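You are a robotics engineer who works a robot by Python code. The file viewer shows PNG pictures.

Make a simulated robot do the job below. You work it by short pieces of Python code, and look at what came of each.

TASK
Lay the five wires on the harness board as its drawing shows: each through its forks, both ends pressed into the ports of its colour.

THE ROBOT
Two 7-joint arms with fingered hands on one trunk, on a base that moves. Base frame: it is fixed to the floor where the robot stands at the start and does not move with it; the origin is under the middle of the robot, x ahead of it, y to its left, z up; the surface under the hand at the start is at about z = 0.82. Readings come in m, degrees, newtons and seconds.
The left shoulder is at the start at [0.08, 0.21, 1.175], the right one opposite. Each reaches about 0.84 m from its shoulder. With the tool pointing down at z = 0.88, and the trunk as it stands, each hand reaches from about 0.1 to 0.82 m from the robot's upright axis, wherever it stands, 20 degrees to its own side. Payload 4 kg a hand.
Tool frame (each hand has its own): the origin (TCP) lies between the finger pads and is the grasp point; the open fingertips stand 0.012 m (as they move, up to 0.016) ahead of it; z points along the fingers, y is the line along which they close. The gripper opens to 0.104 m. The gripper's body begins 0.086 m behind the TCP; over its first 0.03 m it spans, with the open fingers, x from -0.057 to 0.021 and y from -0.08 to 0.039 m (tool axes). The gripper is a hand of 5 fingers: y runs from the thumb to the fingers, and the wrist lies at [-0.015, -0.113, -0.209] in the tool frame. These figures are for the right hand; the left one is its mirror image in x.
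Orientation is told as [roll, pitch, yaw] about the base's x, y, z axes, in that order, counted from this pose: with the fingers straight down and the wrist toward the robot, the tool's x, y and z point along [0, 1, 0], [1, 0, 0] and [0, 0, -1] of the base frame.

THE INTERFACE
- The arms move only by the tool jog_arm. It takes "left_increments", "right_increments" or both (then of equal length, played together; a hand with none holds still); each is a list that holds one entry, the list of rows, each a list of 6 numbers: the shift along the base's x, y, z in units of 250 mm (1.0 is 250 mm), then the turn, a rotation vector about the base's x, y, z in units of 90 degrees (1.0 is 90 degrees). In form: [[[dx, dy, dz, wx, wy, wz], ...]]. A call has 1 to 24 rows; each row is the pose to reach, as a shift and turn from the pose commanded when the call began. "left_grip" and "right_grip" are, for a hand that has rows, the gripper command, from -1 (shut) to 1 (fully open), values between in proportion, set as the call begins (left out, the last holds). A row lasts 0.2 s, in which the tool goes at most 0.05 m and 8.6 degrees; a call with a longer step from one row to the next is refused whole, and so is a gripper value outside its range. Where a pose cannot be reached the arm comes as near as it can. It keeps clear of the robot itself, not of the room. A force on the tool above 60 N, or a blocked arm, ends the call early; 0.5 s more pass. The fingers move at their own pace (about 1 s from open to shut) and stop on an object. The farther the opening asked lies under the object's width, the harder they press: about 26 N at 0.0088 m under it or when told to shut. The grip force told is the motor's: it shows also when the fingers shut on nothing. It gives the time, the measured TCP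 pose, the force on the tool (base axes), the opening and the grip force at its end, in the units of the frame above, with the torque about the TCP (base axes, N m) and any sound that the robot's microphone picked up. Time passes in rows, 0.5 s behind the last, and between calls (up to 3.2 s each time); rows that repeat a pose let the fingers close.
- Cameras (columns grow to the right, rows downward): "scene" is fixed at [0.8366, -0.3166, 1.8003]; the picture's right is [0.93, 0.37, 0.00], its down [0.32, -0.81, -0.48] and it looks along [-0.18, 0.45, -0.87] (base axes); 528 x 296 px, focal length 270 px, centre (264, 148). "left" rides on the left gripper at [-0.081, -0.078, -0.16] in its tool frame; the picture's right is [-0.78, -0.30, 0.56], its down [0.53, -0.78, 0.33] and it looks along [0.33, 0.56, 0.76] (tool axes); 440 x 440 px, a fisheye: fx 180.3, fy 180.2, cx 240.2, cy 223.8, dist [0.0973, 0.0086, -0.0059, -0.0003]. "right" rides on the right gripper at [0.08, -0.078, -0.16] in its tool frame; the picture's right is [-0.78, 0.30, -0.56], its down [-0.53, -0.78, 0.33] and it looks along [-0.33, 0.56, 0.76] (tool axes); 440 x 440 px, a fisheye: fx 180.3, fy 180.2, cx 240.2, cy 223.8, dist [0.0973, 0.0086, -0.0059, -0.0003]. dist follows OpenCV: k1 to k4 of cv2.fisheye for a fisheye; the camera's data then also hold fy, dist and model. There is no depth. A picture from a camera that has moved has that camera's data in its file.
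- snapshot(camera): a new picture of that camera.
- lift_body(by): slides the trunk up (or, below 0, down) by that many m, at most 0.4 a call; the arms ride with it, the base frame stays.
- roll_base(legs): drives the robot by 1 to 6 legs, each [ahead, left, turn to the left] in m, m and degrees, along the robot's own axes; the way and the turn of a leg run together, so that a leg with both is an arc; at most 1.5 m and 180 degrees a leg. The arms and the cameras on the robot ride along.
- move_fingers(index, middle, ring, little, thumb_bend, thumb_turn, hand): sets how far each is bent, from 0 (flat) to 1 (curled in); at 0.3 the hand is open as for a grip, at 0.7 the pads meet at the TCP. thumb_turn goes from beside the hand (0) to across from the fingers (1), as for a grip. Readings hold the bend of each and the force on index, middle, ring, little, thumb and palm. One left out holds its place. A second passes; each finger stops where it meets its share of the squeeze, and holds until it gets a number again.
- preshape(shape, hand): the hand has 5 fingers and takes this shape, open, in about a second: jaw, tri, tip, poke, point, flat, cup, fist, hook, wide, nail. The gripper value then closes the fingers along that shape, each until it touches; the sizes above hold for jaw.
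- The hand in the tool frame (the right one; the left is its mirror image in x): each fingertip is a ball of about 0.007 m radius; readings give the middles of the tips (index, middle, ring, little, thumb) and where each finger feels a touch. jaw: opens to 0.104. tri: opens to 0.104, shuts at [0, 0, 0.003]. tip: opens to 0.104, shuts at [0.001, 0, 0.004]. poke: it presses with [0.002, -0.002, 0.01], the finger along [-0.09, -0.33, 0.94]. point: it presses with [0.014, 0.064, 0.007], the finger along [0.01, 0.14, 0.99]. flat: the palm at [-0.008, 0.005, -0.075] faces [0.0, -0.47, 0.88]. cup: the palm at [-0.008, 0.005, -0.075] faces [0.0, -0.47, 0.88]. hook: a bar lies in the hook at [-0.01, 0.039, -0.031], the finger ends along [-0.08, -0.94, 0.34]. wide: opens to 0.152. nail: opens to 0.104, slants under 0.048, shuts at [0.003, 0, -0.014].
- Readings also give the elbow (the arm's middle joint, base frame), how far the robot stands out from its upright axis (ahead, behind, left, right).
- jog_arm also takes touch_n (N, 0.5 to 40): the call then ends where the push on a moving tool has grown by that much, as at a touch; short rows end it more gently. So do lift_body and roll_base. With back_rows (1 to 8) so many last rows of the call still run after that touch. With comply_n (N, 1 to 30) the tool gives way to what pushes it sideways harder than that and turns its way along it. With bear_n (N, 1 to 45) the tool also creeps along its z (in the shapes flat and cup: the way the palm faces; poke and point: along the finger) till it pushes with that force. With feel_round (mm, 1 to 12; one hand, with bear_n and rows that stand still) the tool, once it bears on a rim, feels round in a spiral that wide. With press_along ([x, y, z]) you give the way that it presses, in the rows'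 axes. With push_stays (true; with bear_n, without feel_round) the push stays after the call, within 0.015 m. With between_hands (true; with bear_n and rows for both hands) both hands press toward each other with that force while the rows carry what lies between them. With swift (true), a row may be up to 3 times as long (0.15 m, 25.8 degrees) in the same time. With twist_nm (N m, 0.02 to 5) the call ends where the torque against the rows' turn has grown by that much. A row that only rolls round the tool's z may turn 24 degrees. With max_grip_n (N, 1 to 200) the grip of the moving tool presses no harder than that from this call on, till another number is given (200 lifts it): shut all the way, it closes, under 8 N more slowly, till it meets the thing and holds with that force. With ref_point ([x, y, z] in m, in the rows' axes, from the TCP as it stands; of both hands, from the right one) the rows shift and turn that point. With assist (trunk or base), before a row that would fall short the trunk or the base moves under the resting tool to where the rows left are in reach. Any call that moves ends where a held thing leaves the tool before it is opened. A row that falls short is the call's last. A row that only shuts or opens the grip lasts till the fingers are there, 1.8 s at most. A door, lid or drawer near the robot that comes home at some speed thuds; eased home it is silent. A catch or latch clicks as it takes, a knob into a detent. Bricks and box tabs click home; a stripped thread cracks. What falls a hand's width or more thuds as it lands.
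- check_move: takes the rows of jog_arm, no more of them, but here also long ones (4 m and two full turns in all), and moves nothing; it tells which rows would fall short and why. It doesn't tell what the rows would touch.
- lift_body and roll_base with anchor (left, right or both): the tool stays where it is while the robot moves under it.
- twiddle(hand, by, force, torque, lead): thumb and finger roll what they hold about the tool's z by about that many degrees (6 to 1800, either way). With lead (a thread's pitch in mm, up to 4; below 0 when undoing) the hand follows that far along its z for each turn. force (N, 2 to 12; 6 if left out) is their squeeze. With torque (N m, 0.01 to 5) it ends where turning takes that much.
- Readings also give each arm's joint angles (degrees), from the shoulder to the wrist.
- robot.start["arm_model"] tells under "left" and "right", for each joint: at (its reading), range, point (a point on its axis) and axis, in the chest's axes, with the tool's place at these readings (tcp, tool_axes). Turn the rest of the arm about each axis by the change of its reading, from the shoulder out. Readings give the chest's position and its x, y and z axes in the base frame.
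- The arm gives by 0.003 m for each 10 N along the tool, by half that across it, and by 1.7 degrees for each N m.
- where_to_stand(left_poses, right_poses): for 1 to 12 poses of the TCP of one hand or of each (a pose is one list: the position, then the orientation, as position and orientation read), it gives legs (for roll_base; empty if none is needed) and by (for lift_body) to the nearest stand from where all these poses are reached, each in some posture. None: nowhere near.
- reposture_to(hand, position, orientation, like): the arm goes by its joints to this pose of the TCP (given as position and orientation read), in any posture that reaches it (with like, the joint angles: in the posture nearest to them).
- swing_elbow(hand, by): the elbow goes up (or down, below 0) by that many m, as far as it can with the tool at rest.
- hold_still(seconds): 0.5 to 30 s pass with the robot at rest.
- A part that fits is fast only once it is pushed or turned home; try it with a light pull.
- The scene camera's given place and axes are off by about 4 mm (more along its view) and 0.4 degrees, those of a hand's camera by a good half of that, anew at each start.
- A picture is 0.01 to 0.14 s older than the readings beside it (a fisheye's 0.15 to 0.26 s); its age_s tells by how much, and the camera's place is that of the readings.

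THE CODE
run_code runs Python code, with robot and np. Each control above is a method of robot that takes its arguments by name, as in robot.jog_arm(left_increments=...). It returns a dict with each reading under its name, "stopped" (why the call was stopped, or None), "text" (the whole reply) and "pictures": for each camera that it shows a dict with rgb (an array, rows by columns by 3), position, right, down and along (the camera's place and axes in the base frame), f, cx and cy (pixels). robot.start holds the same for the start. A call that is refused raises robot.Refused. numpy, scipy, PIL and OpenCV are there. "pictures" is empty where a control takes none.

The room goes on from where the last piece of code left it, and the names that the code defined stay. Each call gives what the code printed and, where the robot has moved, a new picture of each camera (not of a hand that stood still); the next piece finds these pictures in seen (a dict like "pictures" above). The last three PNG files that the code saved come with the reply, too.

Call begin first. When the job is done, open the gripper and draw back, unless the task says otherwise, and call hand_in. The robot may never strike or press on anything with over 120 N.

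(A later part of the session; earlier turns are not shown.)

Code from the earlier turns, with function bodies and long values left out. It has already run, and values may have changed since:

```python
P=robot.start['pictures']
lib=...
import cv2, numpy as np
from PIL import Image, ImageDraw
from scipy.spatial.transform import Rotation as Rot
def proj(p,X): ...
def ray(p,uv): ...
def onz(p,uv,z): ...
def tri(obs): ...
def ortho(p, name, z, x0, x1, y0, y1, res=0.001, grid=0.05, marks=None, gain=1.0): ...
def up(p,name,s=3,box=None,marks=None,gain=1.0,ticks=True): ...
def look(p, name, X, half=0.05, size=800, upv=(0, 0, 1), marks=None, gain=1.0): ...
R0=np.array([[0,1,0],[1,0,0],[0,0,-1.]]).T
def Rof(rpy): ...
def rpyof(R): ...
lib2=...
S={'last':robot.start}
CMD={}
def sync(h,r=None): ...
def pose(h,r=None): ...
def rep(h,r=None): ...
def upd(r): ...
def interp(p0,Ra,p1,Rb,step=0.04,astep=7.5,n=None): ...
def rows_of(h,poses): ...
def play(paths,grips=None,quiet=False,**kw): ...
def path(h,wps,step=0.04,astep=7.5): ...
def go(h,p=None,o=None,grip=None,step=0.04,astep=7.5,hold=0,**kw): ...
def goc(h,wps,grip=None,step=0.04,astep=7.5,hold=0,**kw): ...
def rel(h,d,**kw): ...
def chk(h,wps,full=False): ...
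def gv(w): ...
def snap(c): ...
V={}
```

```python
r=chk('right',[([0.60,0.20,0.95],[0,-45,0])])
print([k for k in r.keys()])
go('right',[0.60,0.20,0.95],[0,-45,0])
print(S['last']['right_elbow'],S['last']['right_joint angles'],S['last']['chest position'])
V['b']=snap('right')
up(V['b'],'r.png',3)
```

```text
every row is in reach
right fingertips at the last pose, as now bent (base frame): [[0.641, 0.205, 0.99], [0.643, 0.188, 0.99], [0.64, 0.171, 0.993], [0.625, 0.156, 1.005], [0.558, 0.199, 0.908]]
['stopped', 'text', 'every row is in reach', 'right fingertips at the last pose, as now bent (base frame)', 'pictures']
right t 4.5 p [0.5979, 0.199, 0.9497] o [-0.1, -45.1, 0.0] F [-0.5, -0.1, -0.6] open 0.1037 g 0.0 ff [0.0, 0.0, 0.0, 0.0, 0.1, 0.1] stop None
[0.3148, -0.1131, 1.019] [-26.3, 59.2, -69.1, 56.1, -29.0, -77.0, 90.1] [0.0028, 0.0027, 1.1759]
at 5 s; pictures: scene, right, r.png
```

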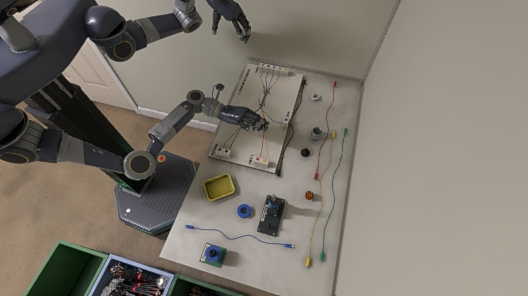

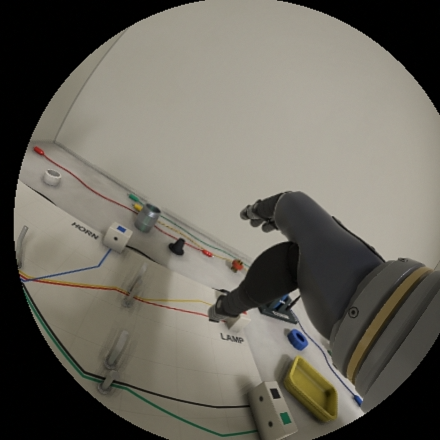

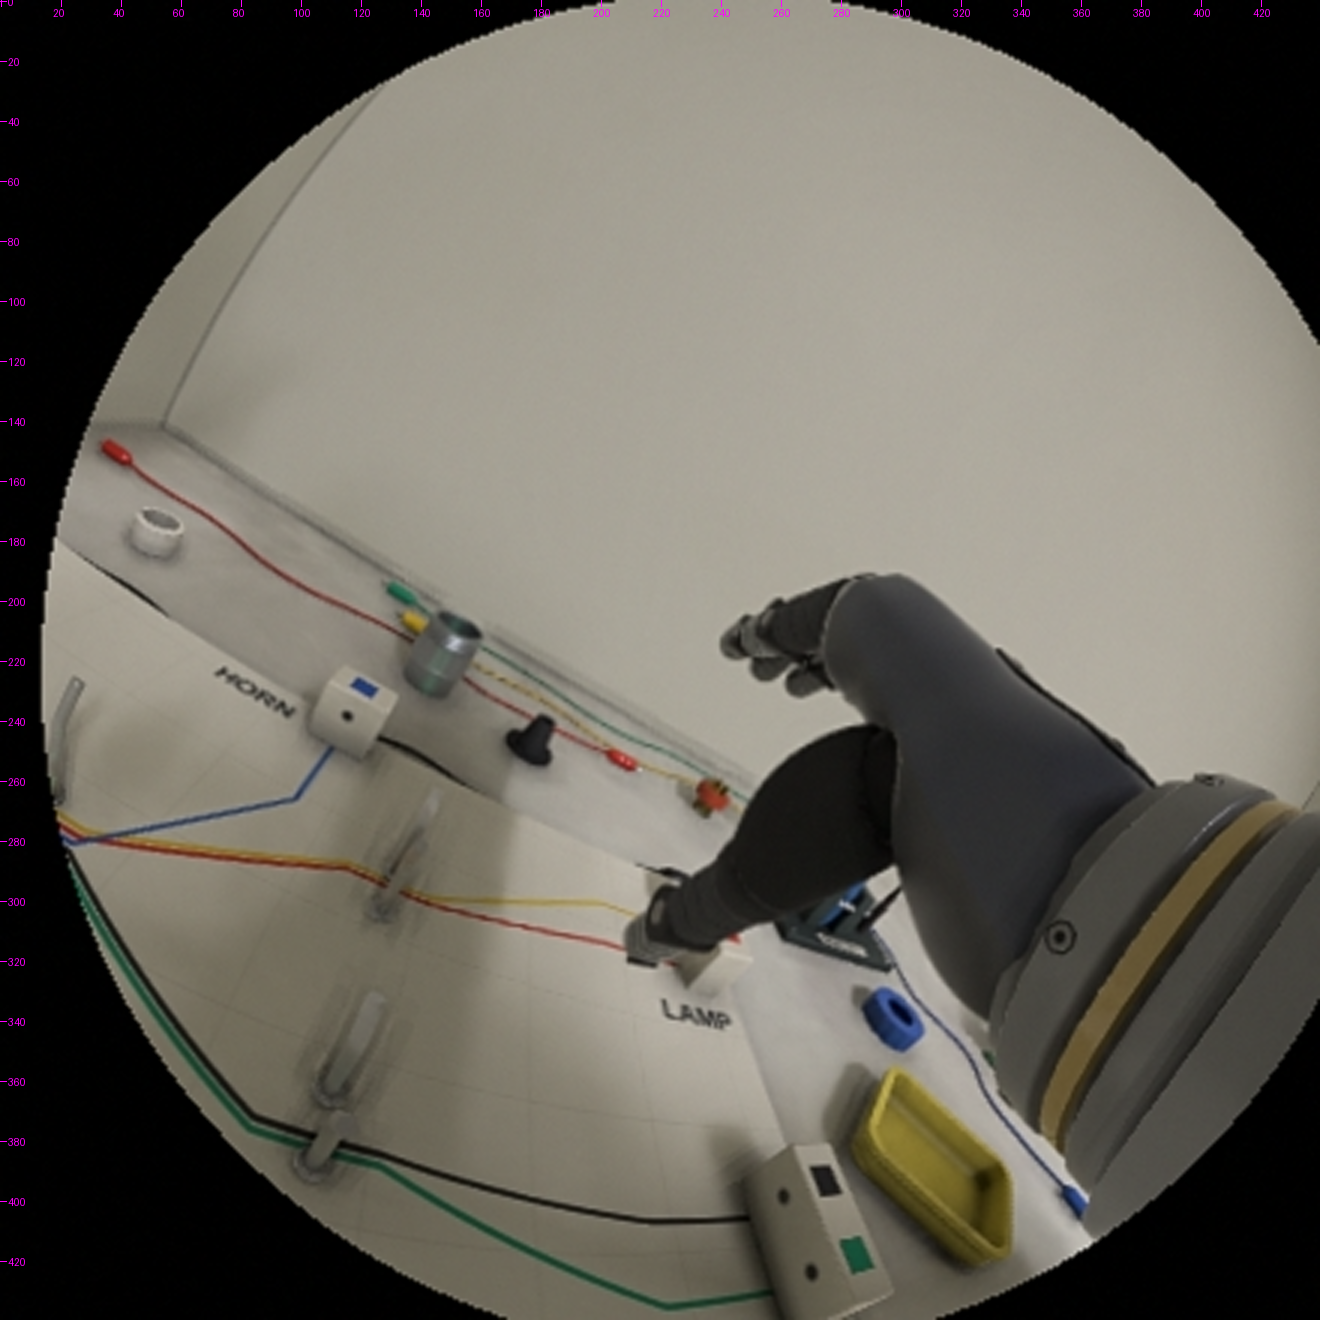

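```python
def blob(p,uv,rad=4,dark=True,it=3):
    g=p['rgb'].astype(float).mean(2); u,v=uv
    for _ in range(it):
        iu,iv=int(round(u)),int(round(v))
        U,Vv=np.meshgrid(np.arange(iu-rad-1,iu+rad+2),np.arange(iv-rad-1,iv+rad+2))
        w=g[np.clip(Vv,0,g.shape[0]-1),np.clip(U,0,g.shape[1]-1)]; m=np.hypot(U-u,Vv-v)<=rad
        if not dark: w=-w
        bg=np.percentile(w[m],70); lo=w[m].min()
        ww=np.clip(bg-0.25*(bg-lo)-w,0,None)*m
        u=(ww*U).sum()/ww.sum(); v=(ww*Vv).sum()/ww.sum()
    return np.array([u,v])
a,b=V['a'],V['b']
print('horn',tri([(a,blob(a,(146,137.5))),(b,blob(b,(115.3,237.5)))]))
print('sw black',tri([(a,blob(a,(213.3,289),3)),(b,blob(b,(260.6,398.3)))]))
print('F2 top',tri([(a,(68.5,145)),(b,(25,226))]))
print('F3 top',tri([(a,(157,170)),(b,(144,263))]))
print('blue bend',tri([(a,(130,162)),(b,(98.5,265.7))]))
print('green bend',tri([(a,(176,298.5)),(b,(222,435))]))
go('right',[0.58,0.22,0.97],[0,-30,0])
r=upd(robot.preshape(shape='nail',hand='right')); print(r['text'])
for w in (0.03,0.012):
    go('right',grip=gv(w),hold=5); print(S['last']['right_fingertips'],S['last']['right_bend'])
up(S['right'],'r.png',3)
```

```text
horn (array([0.6647, 0.3307, 0.8557]), [[0.2, 0.4], [-0.2, -0.5]])
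sw black (array([0.5044, 0.1145, 0.8568]), [[-0.0, 0.0], [-0.0, -0.0]])
F2 top (array([0.5588, 0.3904, 0.88  ]), [[0.2, 0.2], [-0.2, -0.3]])
F3 top (array([0.6053, 0.2748, 0.884 ]), [[-0.9, -1.9], [1.3, 2.4]])
blue bend (array([0.6175, 0.3251, 0.8389]), [[0.2, 0.4], [-0.2, -0.5]])
green bend (array([0.4724, 0.1541, 0.8351]), [[0.0, -0.2], [0.1, 0.3]])
right t 5.8 p [0.5784, 0.2193, 0.9713] o [-0.1, -29.9, -0.1] F [-0.5, -0.3, 0.4] open 0.1037 g 0.1 ff [0.0, 0.1, 0.0, 0.0, 0.0, 0.0] stop None
clock: 6.7
left_position: [0.4294, 0.3859, 1.1701]
left_orientation: [-0.1, 0.3, 0.0]
left_contact_force: [0.1, 0.1, -0.1]
left_torque: [0.01, -0.01, 0.01]
left_opening: 0.1039
left_grasp_force: 0.0
left_shape: jaw
left_bend: [0.3, 0.3, 0.3, 0.3, 0.3, 0.97]
left_finger forces: [0.0, 0.0, 0.0, 0.0, 0.0, 0.1]
left_fingertips: [[-0.0055, 0.0578, 0.0032], [0.0099, 0.0587, 0.0039], [0.0281, 0.0593, 0.0002], [0.0434, 0.0564, -0.0191], [-0.0004, -0.0596, 0.0018]]
left_joint angles: [66.0, 82.6, -29.9, 97.8, 71.3, -115.4, 14.3]
left_elbow: [0.191, 0.4843, 1.1177]
right_position: [0.5785, 0.2192, 0.9712]
right_orientation: [0.0, -29.9, -0.2]
right_contact_force: [-0.2, 0.0, -0.5]
right_torque: [0.0, -0.01, -0.01]
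right_opening: 0.1036
right_grasp_force: 0.1
right_shape: nail
right_bend: [0.3, 0.92, 0.93, 0.93, 0.3, 0.97]
right_finger forces: [0.0, 0.1, 0.0, 0.0, 0.1, 0.0]
right_fingertips: [[0.0002, 0.0575, 0.003], [-0.0091, -0.0045, -0.0458], [-0.0253, -0.0069, -0.0535], [-0.0354, -0.0093, -0.0569], [-0.0006, -0.0591, 0.0016]]
right_joint angles: [-30.3, 65.7, -60.5, 55.8, -12.0, -81.3, 77.4]
right_elbow: [0.3207, -0.0915, 1.0437]
trunk travel left (down, up): [-0.55, 0.29]
robot x, y, heading: [-0.0021, 0.0007, -0.2]
stands out: [0.64, 0.27, 0.554, 0.296]
chest position: [0.0037, 0.0008, 1.1756]
chest axes: [[1.0, 0.0, -0.0025], [0.0, 1.0, -0.002], [0.0025, 0.002, 1.0]]
right t 9.3 p [0.5786, 0.2192, 0.9712] o [0.0, -29.9, -0.2] F [0.2, -0.2, -0.2] open 0.0304 g 0.0 ff [0.0, 0.1, 0.0, 0.0, 0.1, 0.0] stop None
[[0.002, 0.0221, -0.0138], [-0.009, -0.0035, -0.0469], [-0.0255, -0.0069, -0.0549], [-0.0366, -0.0078, -0.0618], [0.0022, -0.0226, -0.0145]] [0.7, 0.93, 0.95, 0.96, 0.5, 1.0]
right t 11.5 p [0.5786, 0.2192, 0.9712] o [0.0, -29.9, -0.1] F [0.0, 0.3, -0.9] open 0.0116 g 0.0 ff [0.1, 0.1, 0.0, 0.0, 0.1, 0.1] stop None
[[0.0037, 0.0133, -0.0129], [-0.009, -0.0035, -0.0469], [-0.0255, -0.0069, -0.0549], [-0.036, -0.0084, -0.061], [0.0032, -0.0139, -0.0152]] [0.74, 0.93, 0.95, 0.96, 0.5, 1.0]
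at 12 s; pictures: scene, right, r.png
```

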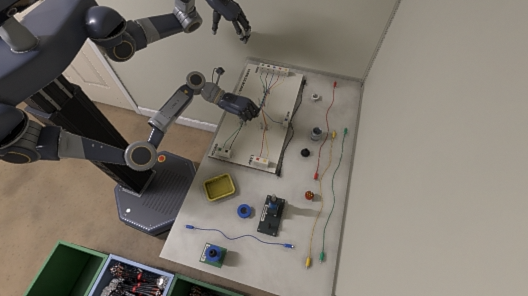

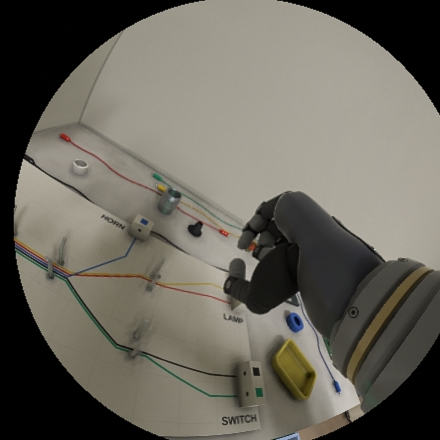

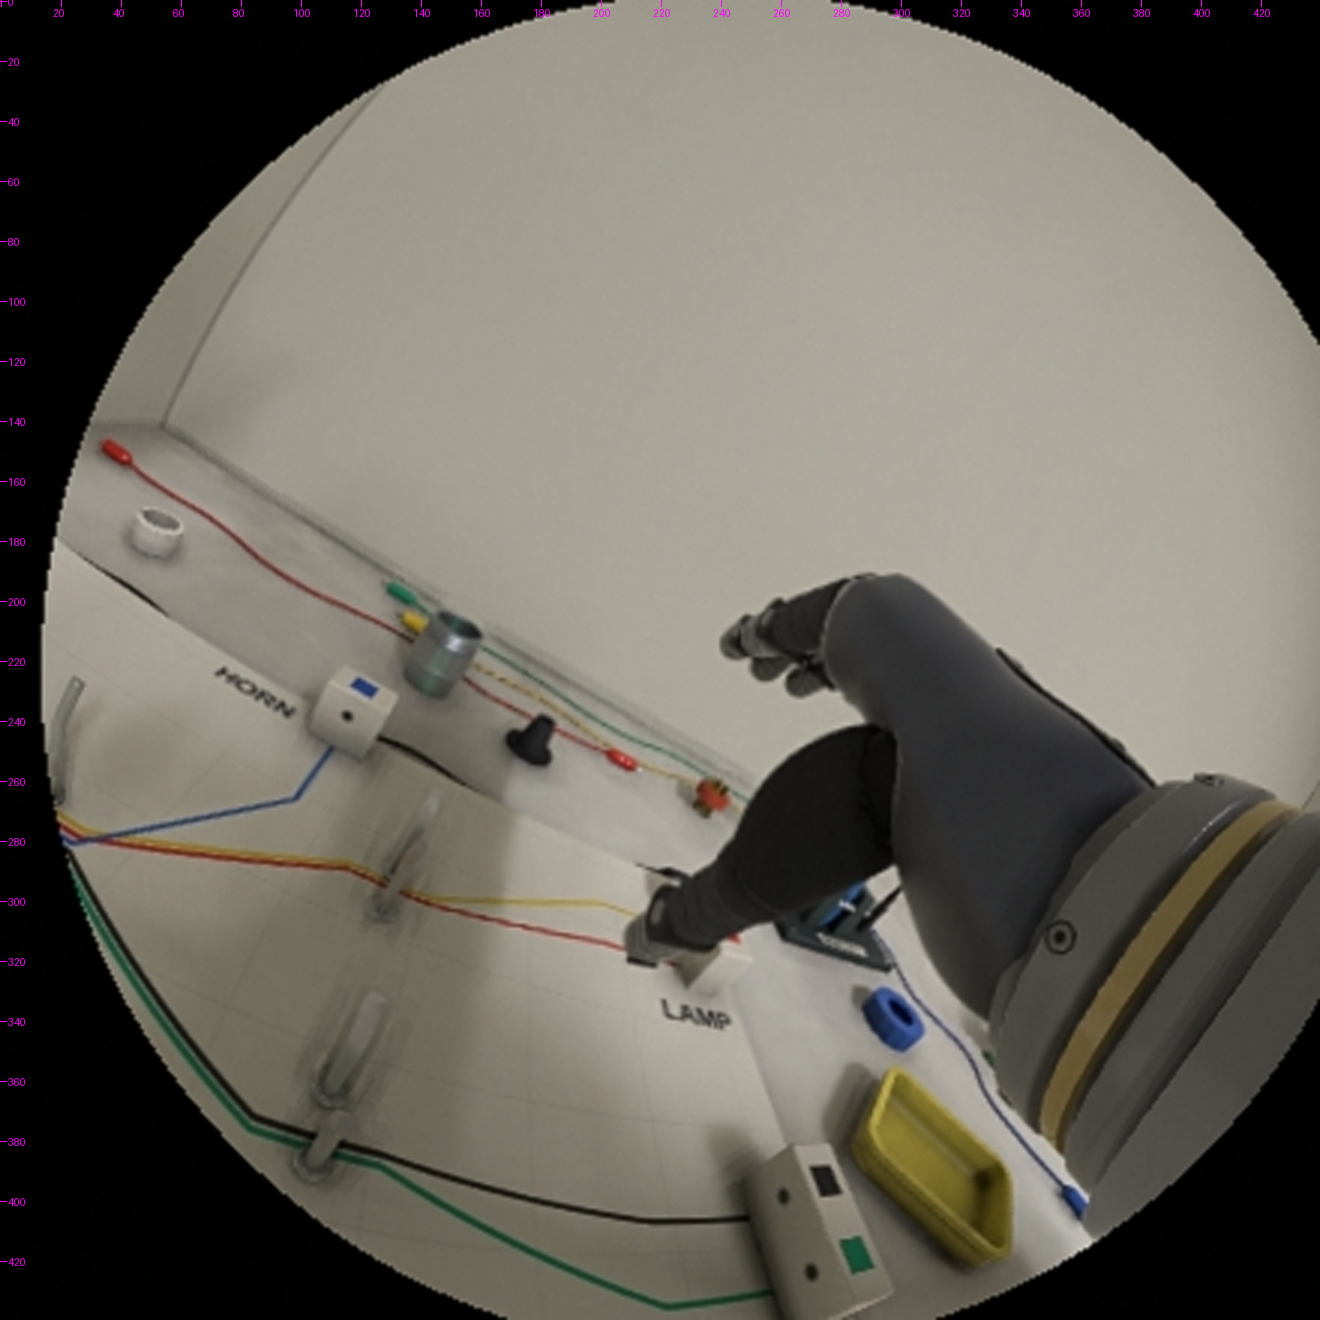

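```python
V['c']=snap('right')
I1=up(V['c'],'I',5,(190,170,330,330))
r=upd(robot.preshape(shape='tip',hand='right'))
for w in (0.03,0.012):
    go('right',grip=gv(w),hold=5); print(S['last']['right_fingertips'],S['last']['right_bend'])
V['d']=snap('right')
I2=up(V['d'],'I',5,(190,170,330,330))
def side(ims,name):
    W=sum(i.width for i in ims); H=max(i.height for i in ims); J=Image.new('RGB',(W,H)); x=0
    for i in ims: J.paste(i,(x,0)); x+=i.width
    J.save(name)
side([I1,I2],'a.png')
chk('right',[([0.56,0.33,0.96],[0,-30,40])])
```

```text
right t 15.2 p [0.5786, 0.2192, 0.9712] o [0.0, -29.9, -0.1] F [-0.3, 0.2, -0.5] open 0.0293 g 0.0 ff [0.0, 0.0, 0.0, 0.0, 0.0, 0.0] stop None
[[0.0001, 0.0211, 0.0044], [-0.009, -0.0035, -0.0469], [-0.0255, -0.0069, -0.0549], [-0.0369, -0.0082, -0.0622], [0.0004, -0.0231, 0.0032]] [0.59, 0.93, 0.95, 0.96, 0.59, 1.0]
right t 17.2 p [0.5786, 0.2192, 0.9712] o [0.0, -29.9, -0.1] F [-0.7, 0.5, -0.5] open 0.0092 g 0.1 ff [0.1, 0.1, 0.1, 0.0, 0.1, 0.0] stop None
[[0.0009, 0.013, 0.0046], [-0.009, -0.0035, -0.0469], [-0.0255, -0.0069, -0.0549], [-0.0365, -0.0076, -0.0619], [-0.0004, -0.0133, 0.0036]] [0.65, 0.93, 0.95, 0.96, 0.67, 1.0]
every row is in reach
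right fingertips at the last pose, as now bent (base frame): [[0.568, 0.338, 0.964], [0.544, 0.305, 0.999], [0.549, 0.288, 1.005], [0.552, 0.277, 1.01], [0.551, 0.323, 0.952]]
at 17 s; pictures: scene, a.png
```

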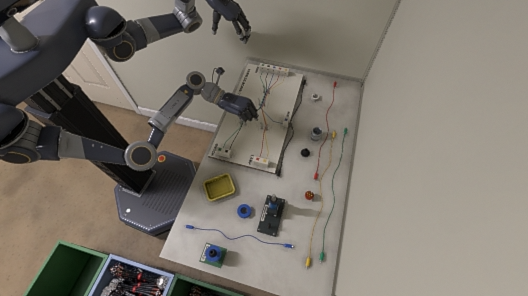

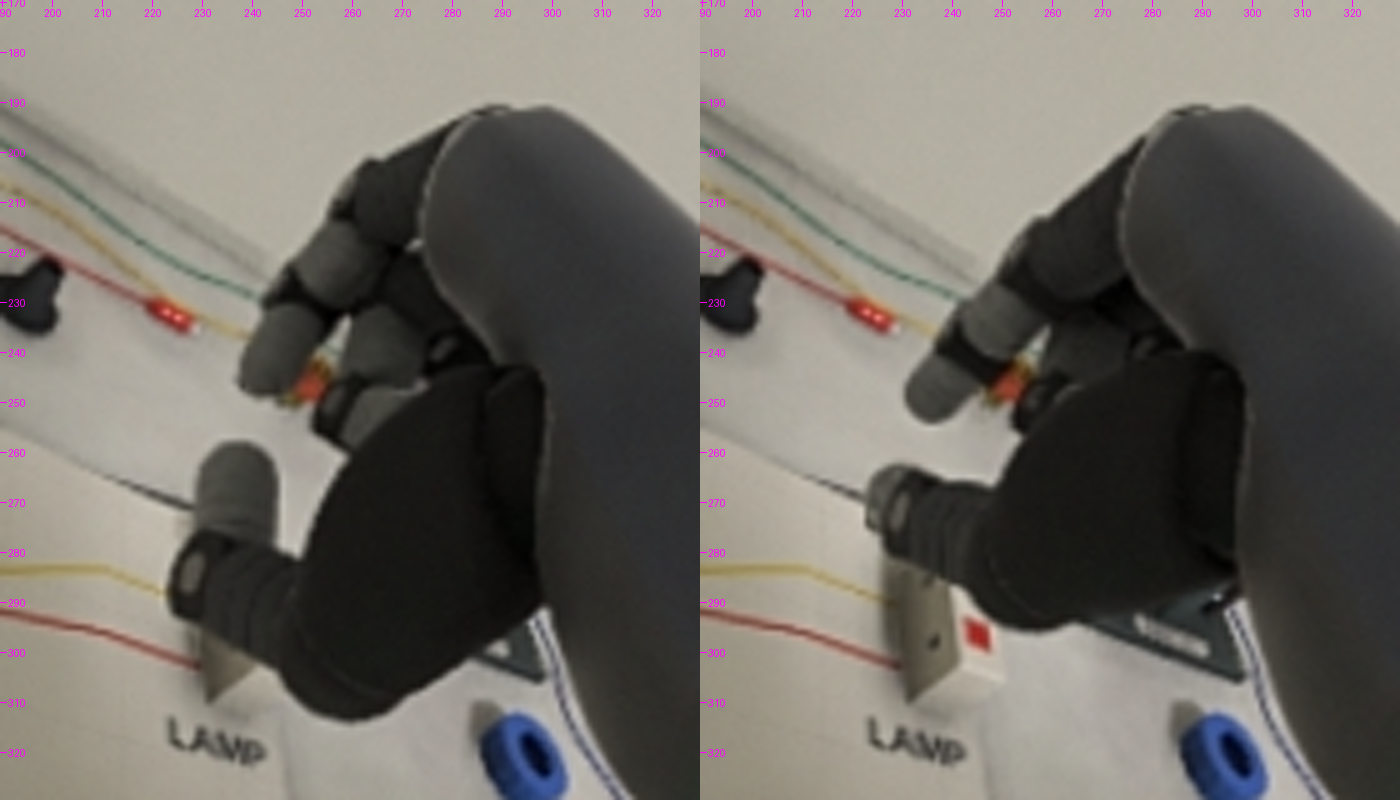

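```python
go('right',[0.56,0.33,0.96],[0,-30,40])
V['e']=snap('right'); print(S['last']['right_elbow'])
up(V['e'],'a.png',3)
chk('right',[([0.55,0.47,0.95],[0,-30,70])])
```

```text
right t 19.6 p [0.5581, 0.3294, 0.9605] o [0.1, -30.2, 39.9] F [-0.1, 0.8, -0.7] open 0.0092 g 0.0 ff [0.0, 0.0, 0.0, 0.0, 0.0, 0.1] stop None
[0.3298, -0.1031, 1.0473]
right hand would fall short: row 2 (row 2: joint 4 at its end (1 is at the shoulder); short by 0.043 m and 10.0 degrees; no clear posture reaches the last pose from here; it does with the base 0.071 m ahead and 0.071 to the left; with assist the robot looks for a place from which the rows are in reach)
right fingertips at the last pose, as now bent (base frame): [[0.552, 0.482, 0.954], [0.548, 0.441, 0.989], [0.56, 0.429, 0.995], [0.569, 0.421, 1.0], [0.545, 0.46, 0.942]]
at 20 s; pictures: scene, right, a.png
```

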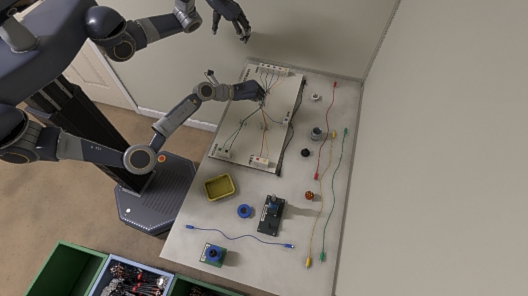

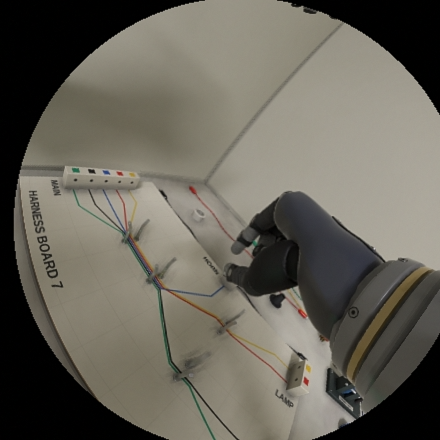

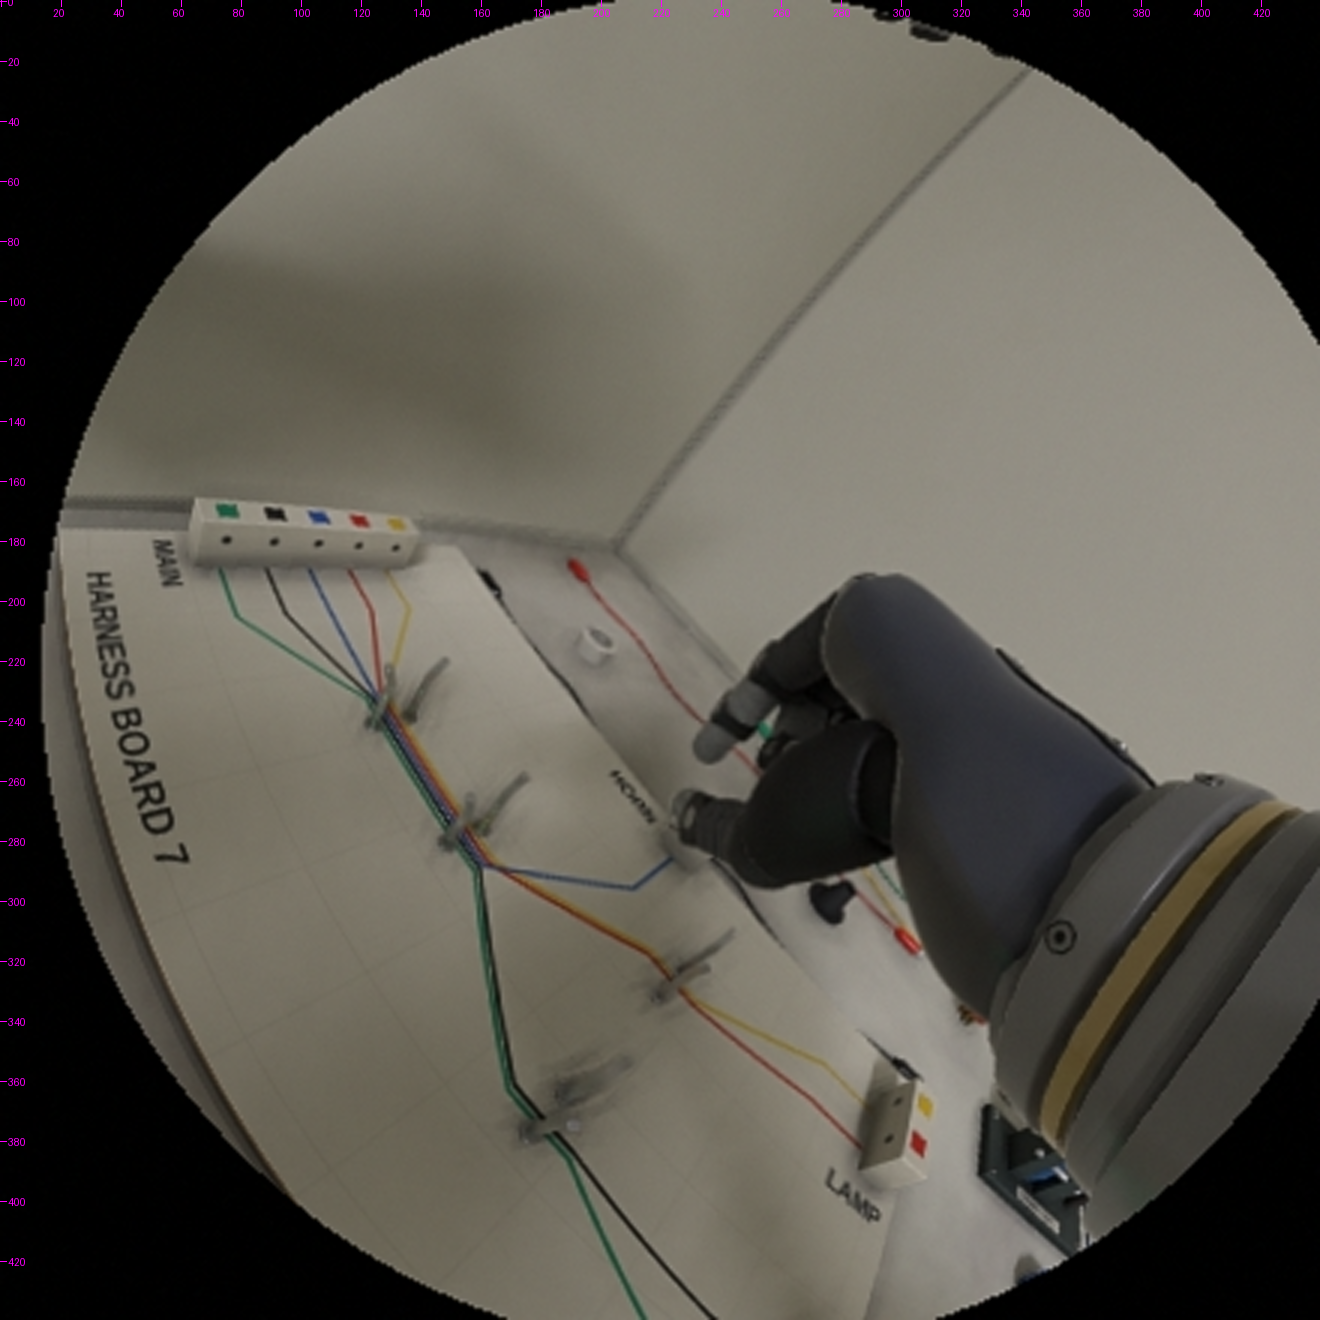

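```python
go('right',[0.50,0.20,0.97],[0,-30,60]); V['f']=snap('right')
go('right',[0.50,0.10,0.97],[0,-30,10]); V['g']=snap('right')
chk('right',[([0.33,-0.15,0.97],[0,-10,20])])
go('right',[0.33,-0.15,0.97],[0,-10,20]); V['h']=snap('right')
up(V['f'],'a.png',3);up(V['h'],'b.png',2)
```

```text
right t 21.6 p [0.4985, 0.1967, 0.9714] o [0.1, -30.0, 59.8] F [0.6, -0.2, 0.0] open 0.0092 g 0.2 ff [0.0, 0.0, 0.0, 0.1, 0.0, 0.0] stop None
right t 23.9 p [0.4983, 0.0992, 0.9708] o [0.4, -30.4, 10.0] F [-0.2, -0.3, -0.2] open 0.0092 g 0.0 ff [0.0, 0.1, 0.0, 0.1, 0.1, 0.0] stop None
right hand would fall short: row 4 (row 4: the arm would meet the robot's body; short by 0.065 m and 5.0 degrees; the last pose is in reach with the trunk moved by 0.1 m; with assist the robot looks for a place from which the rows are in reach)
right fingertips at the last pose, as now bent (base frame): [[0.341, -0.145, 0.969], [0.32, -0.164, 1.016], [0.321, -0.18, 1.024], [0.323, -0.191, 1.03], [0.317, -0.155, 0.966]]
SHORT right 0.0659 5.0 clock: 25.9
left_position: [0.4297, 0.3858, 1.17]
left_orientation: [-0.2, 0.3, 0.0]
left_contact_force: [1.1, -0.7, -0.4]
left_torque: [0.02, 0.01, -0.01]
left_opening: 0.1039
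left_grasp_force: 0.1
left_shape: jaw
left_bend: [0.3, 0.3, 0.3, 0.3, 0.3, 0.97]
left_finger forces: [0.0, 0.0, 0.0, 0.0, 0
right t 25.9 p [0.3655, -0.0945, 0.9705] o [-0.4, -14.5, 17.9] F [-0.1, -0.6, -0.4] open 0.0092 g 0.1 ff [0.0, 0.0, 0.0, 0.0, 0.0, 0.0] stop None
at 26 s; pictures: scene, right, a.png, b.png
```

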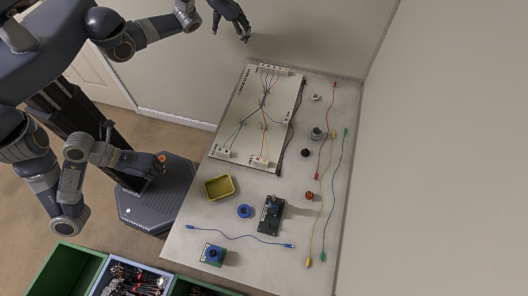

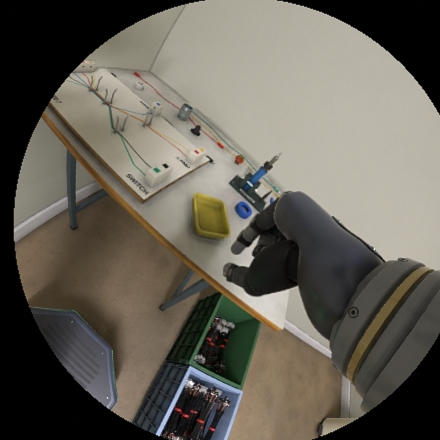

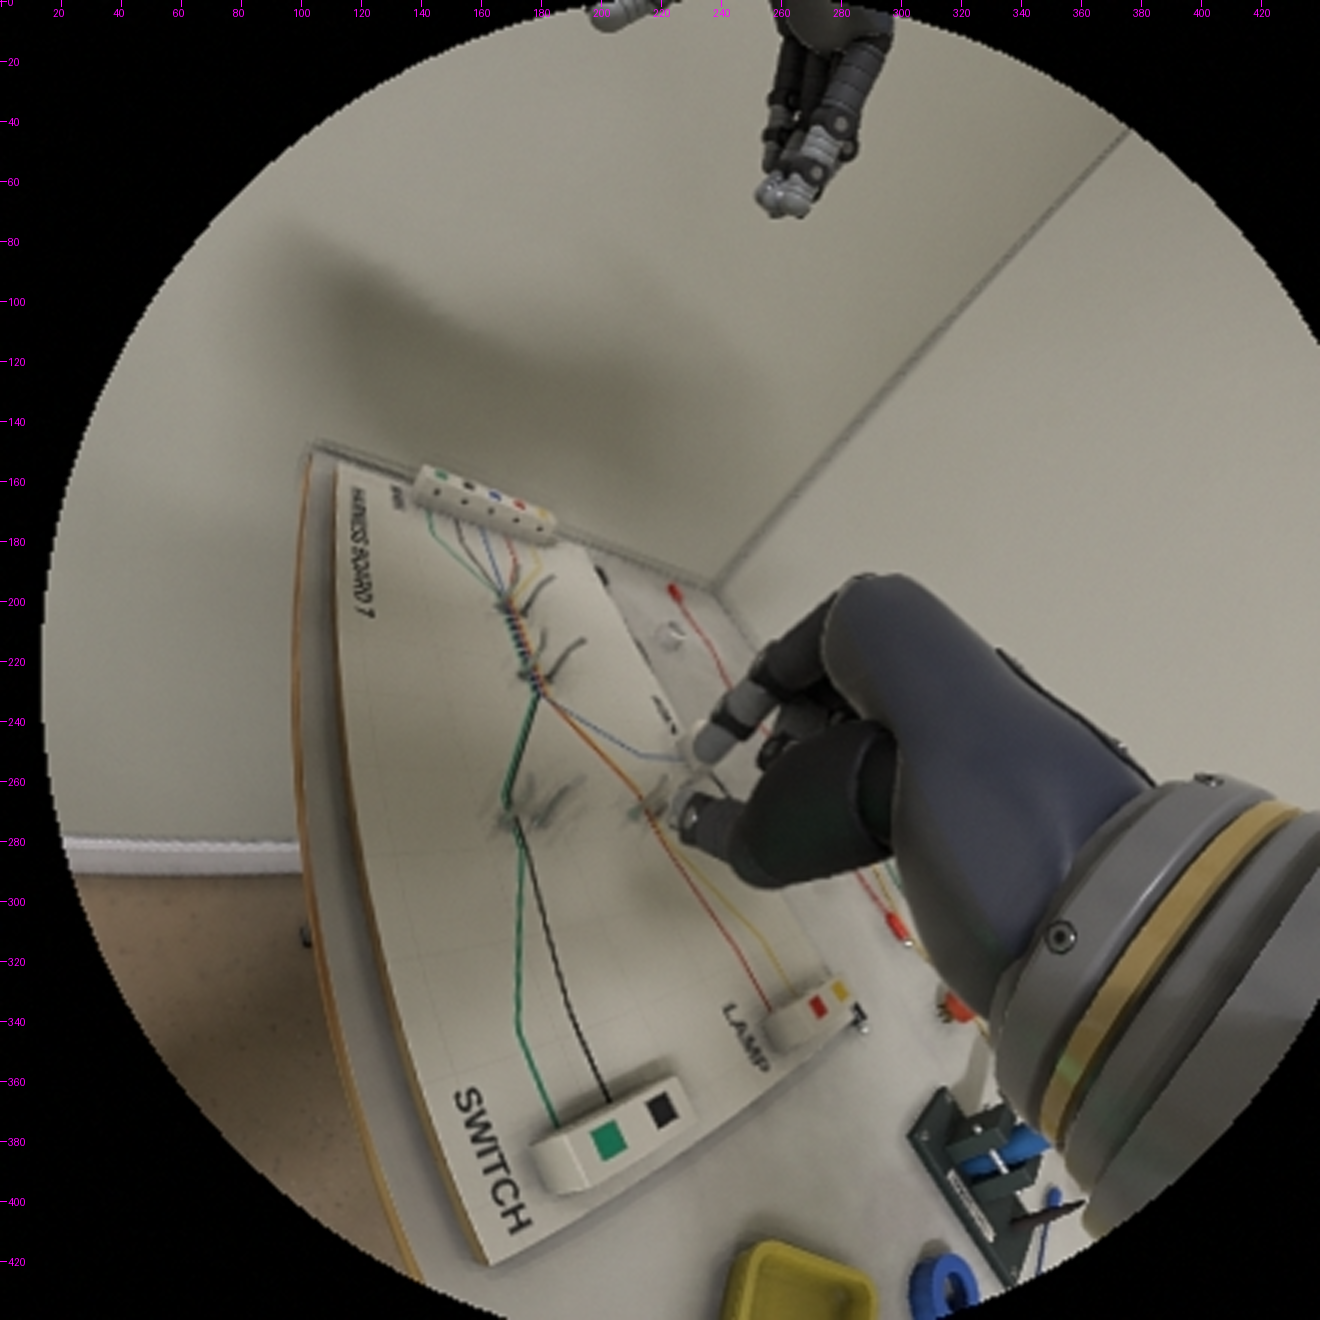

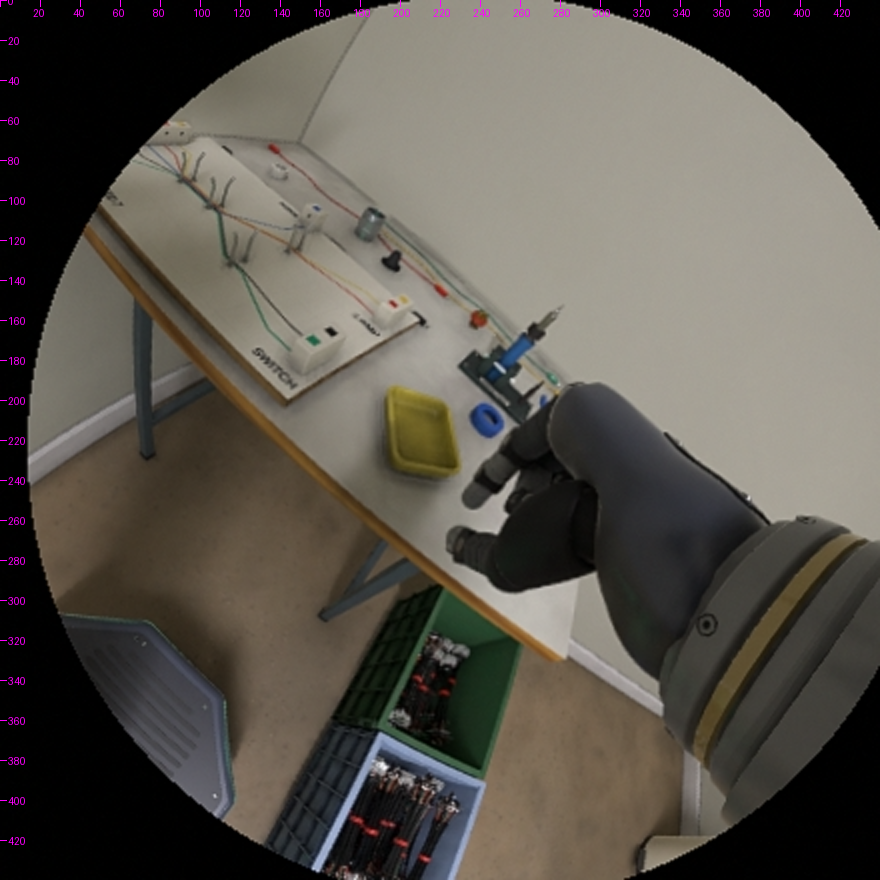

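```python
h=V['h']
print('legs',onz(h,(74,229),0),onz(h,(161,309),0))
print('wall base',onz(h,(16,240),0),onz(h,(95,193),0), onz(V['f'],(22,290),0), onz(V['f'],(98,291),0))
print('corner',tri([(V['e'],(205,182)),(V['f'],(238,196)),(h,(149,71)),(V['b'],(54,142))]))
print('table front left',onz(V['f'],(104,149),0.82))
print('iron top',tri([(h,(281,153)),(V['a'],(352,192.5)),(P['left'],(190+689/4,60+87/4))]))
print('back wall',onz(V['a'],(200,81),0.82),onz(V['a'],(300,170),0.82), onz(P['left'],(190+680/4,60+45/4),0.82))
print('red plug',tri([(V['e'],(192,189)),(V['f'],(224,196.5)),(h,(136.5,74)),(V['b'],(38.5,149.5))]))
print('cyl top',tri([(V['a'],(194,103)),(V['b'],(152,209)),(h,(188,106))]))
print('spool top',tri([(P['scene'],(150+313/5,50+1015/5))  ,(P['right'],(10+880/4,70+900/4))]))
go('right',[0.50,-0.15,0.95],[0,-10,0]); V['i']=snap('right'); up(V['i'],'a.png',3)
```

```text
legs [0.5173 0.5083 0.    ] [ 0.5787 -0.1845  0.    ]
wall base [0.2128 0.6331 0.    ] [0.7735 0.6722 0.    ] [0.105  0.6156 0.    ] [0.501  0.6483 0.    ]
corner (array([0.939 , 0.7069, 0.8219]), [[-0.2, 0.4], [-0.7, 0.6], [0.5, -0.3], [0.2, -1.4]])
table front left [0.3577 0.6433 0.82  ]
iron top (array([ 0.7557, -0.0378,  0.9945]), [[0.7, -0.3], [-0.6, 0.4], [-0.1, 0.4]])
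back wall [1.0209 0.3983 0.82  ] [ 0.9969 -0.0451  0.82  ] [ 1.0385 -0.2763  0.82  ]
red plug (array([0.8175, 0.641 , 0.8244]), [[-0.2, 0.3], [0.2, 0.3], [0.3, -0.5], [-0.8, 0.2]])
cyl top (array([0.8131, 0.3227, 0.8699]), [[-0.3, 0.8], [-0.0, -0.9], [0.2, 0.1]])
spool top (array([ 0.6077, -0.2407,  0.686 ]), [[3.8, -1.0], [1.1, 3.6]])
right t 27.8 p [0.502, -0.1497, 0.9495] o [0.2, -10.2, 0.1] F [0.0, 0.2, 0.4] open 0.0092 g 0.0 ff [0.0, 0.1, 0.1, 0.0, 0.0, 0.1] stop None
at 28 s; pictures: scene, right, a.png
```

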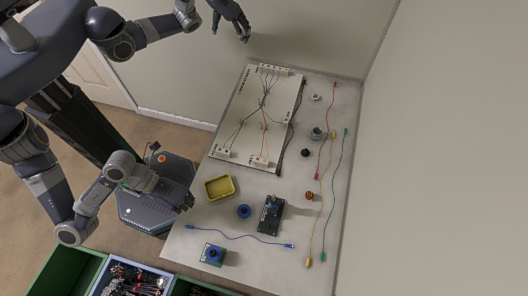

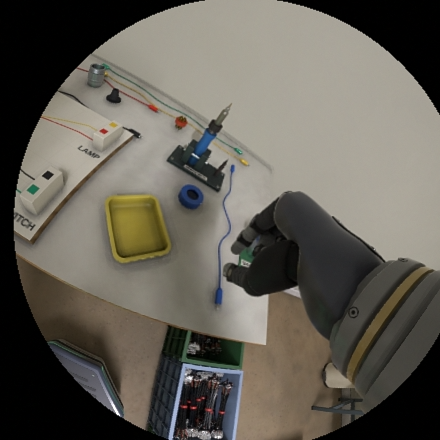

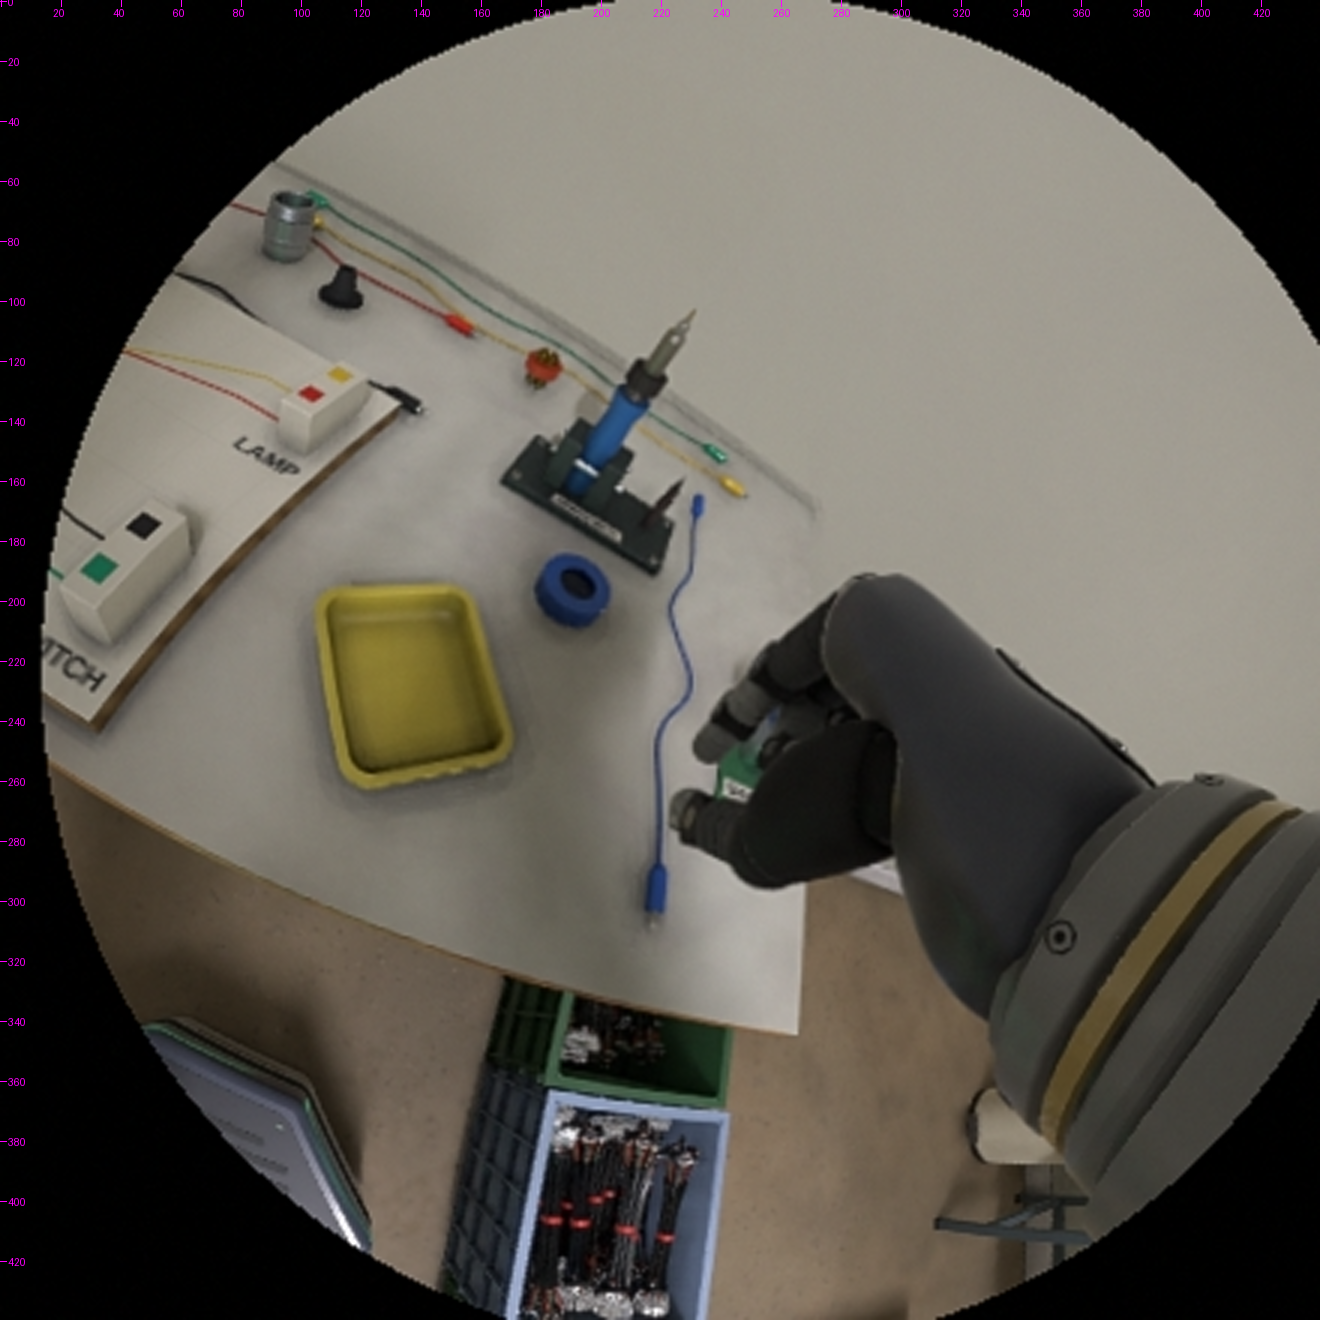

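```python
I1=ortho(V['i'],'I',0.826,0.47,0.54,-0.245,-0.175,0.0001,0.01)
go('right',[0.47,-0.22,0.90],[0,-5,0]); V['j']=snap('right')
I2=ortho(V['j'],'I',0.826,0.47,0.54,-0.245,-0.175,0.0001,0.01)
side([I1,I2],'a.png'); up(V['j'],'b.png',3)
```

```text
right t 29.4 p [0.4707, -0.2201, 0.9009] o [0.0, -5.1, -0.2] F [0.3, -0.9, -0.2] open 0.0092 g 0.1 ff [0.1, 0.0, 0.1, 0.1, 0.1, 0.0] stop None
at 29 s; pictures: scene, right, a.png, b.png
```

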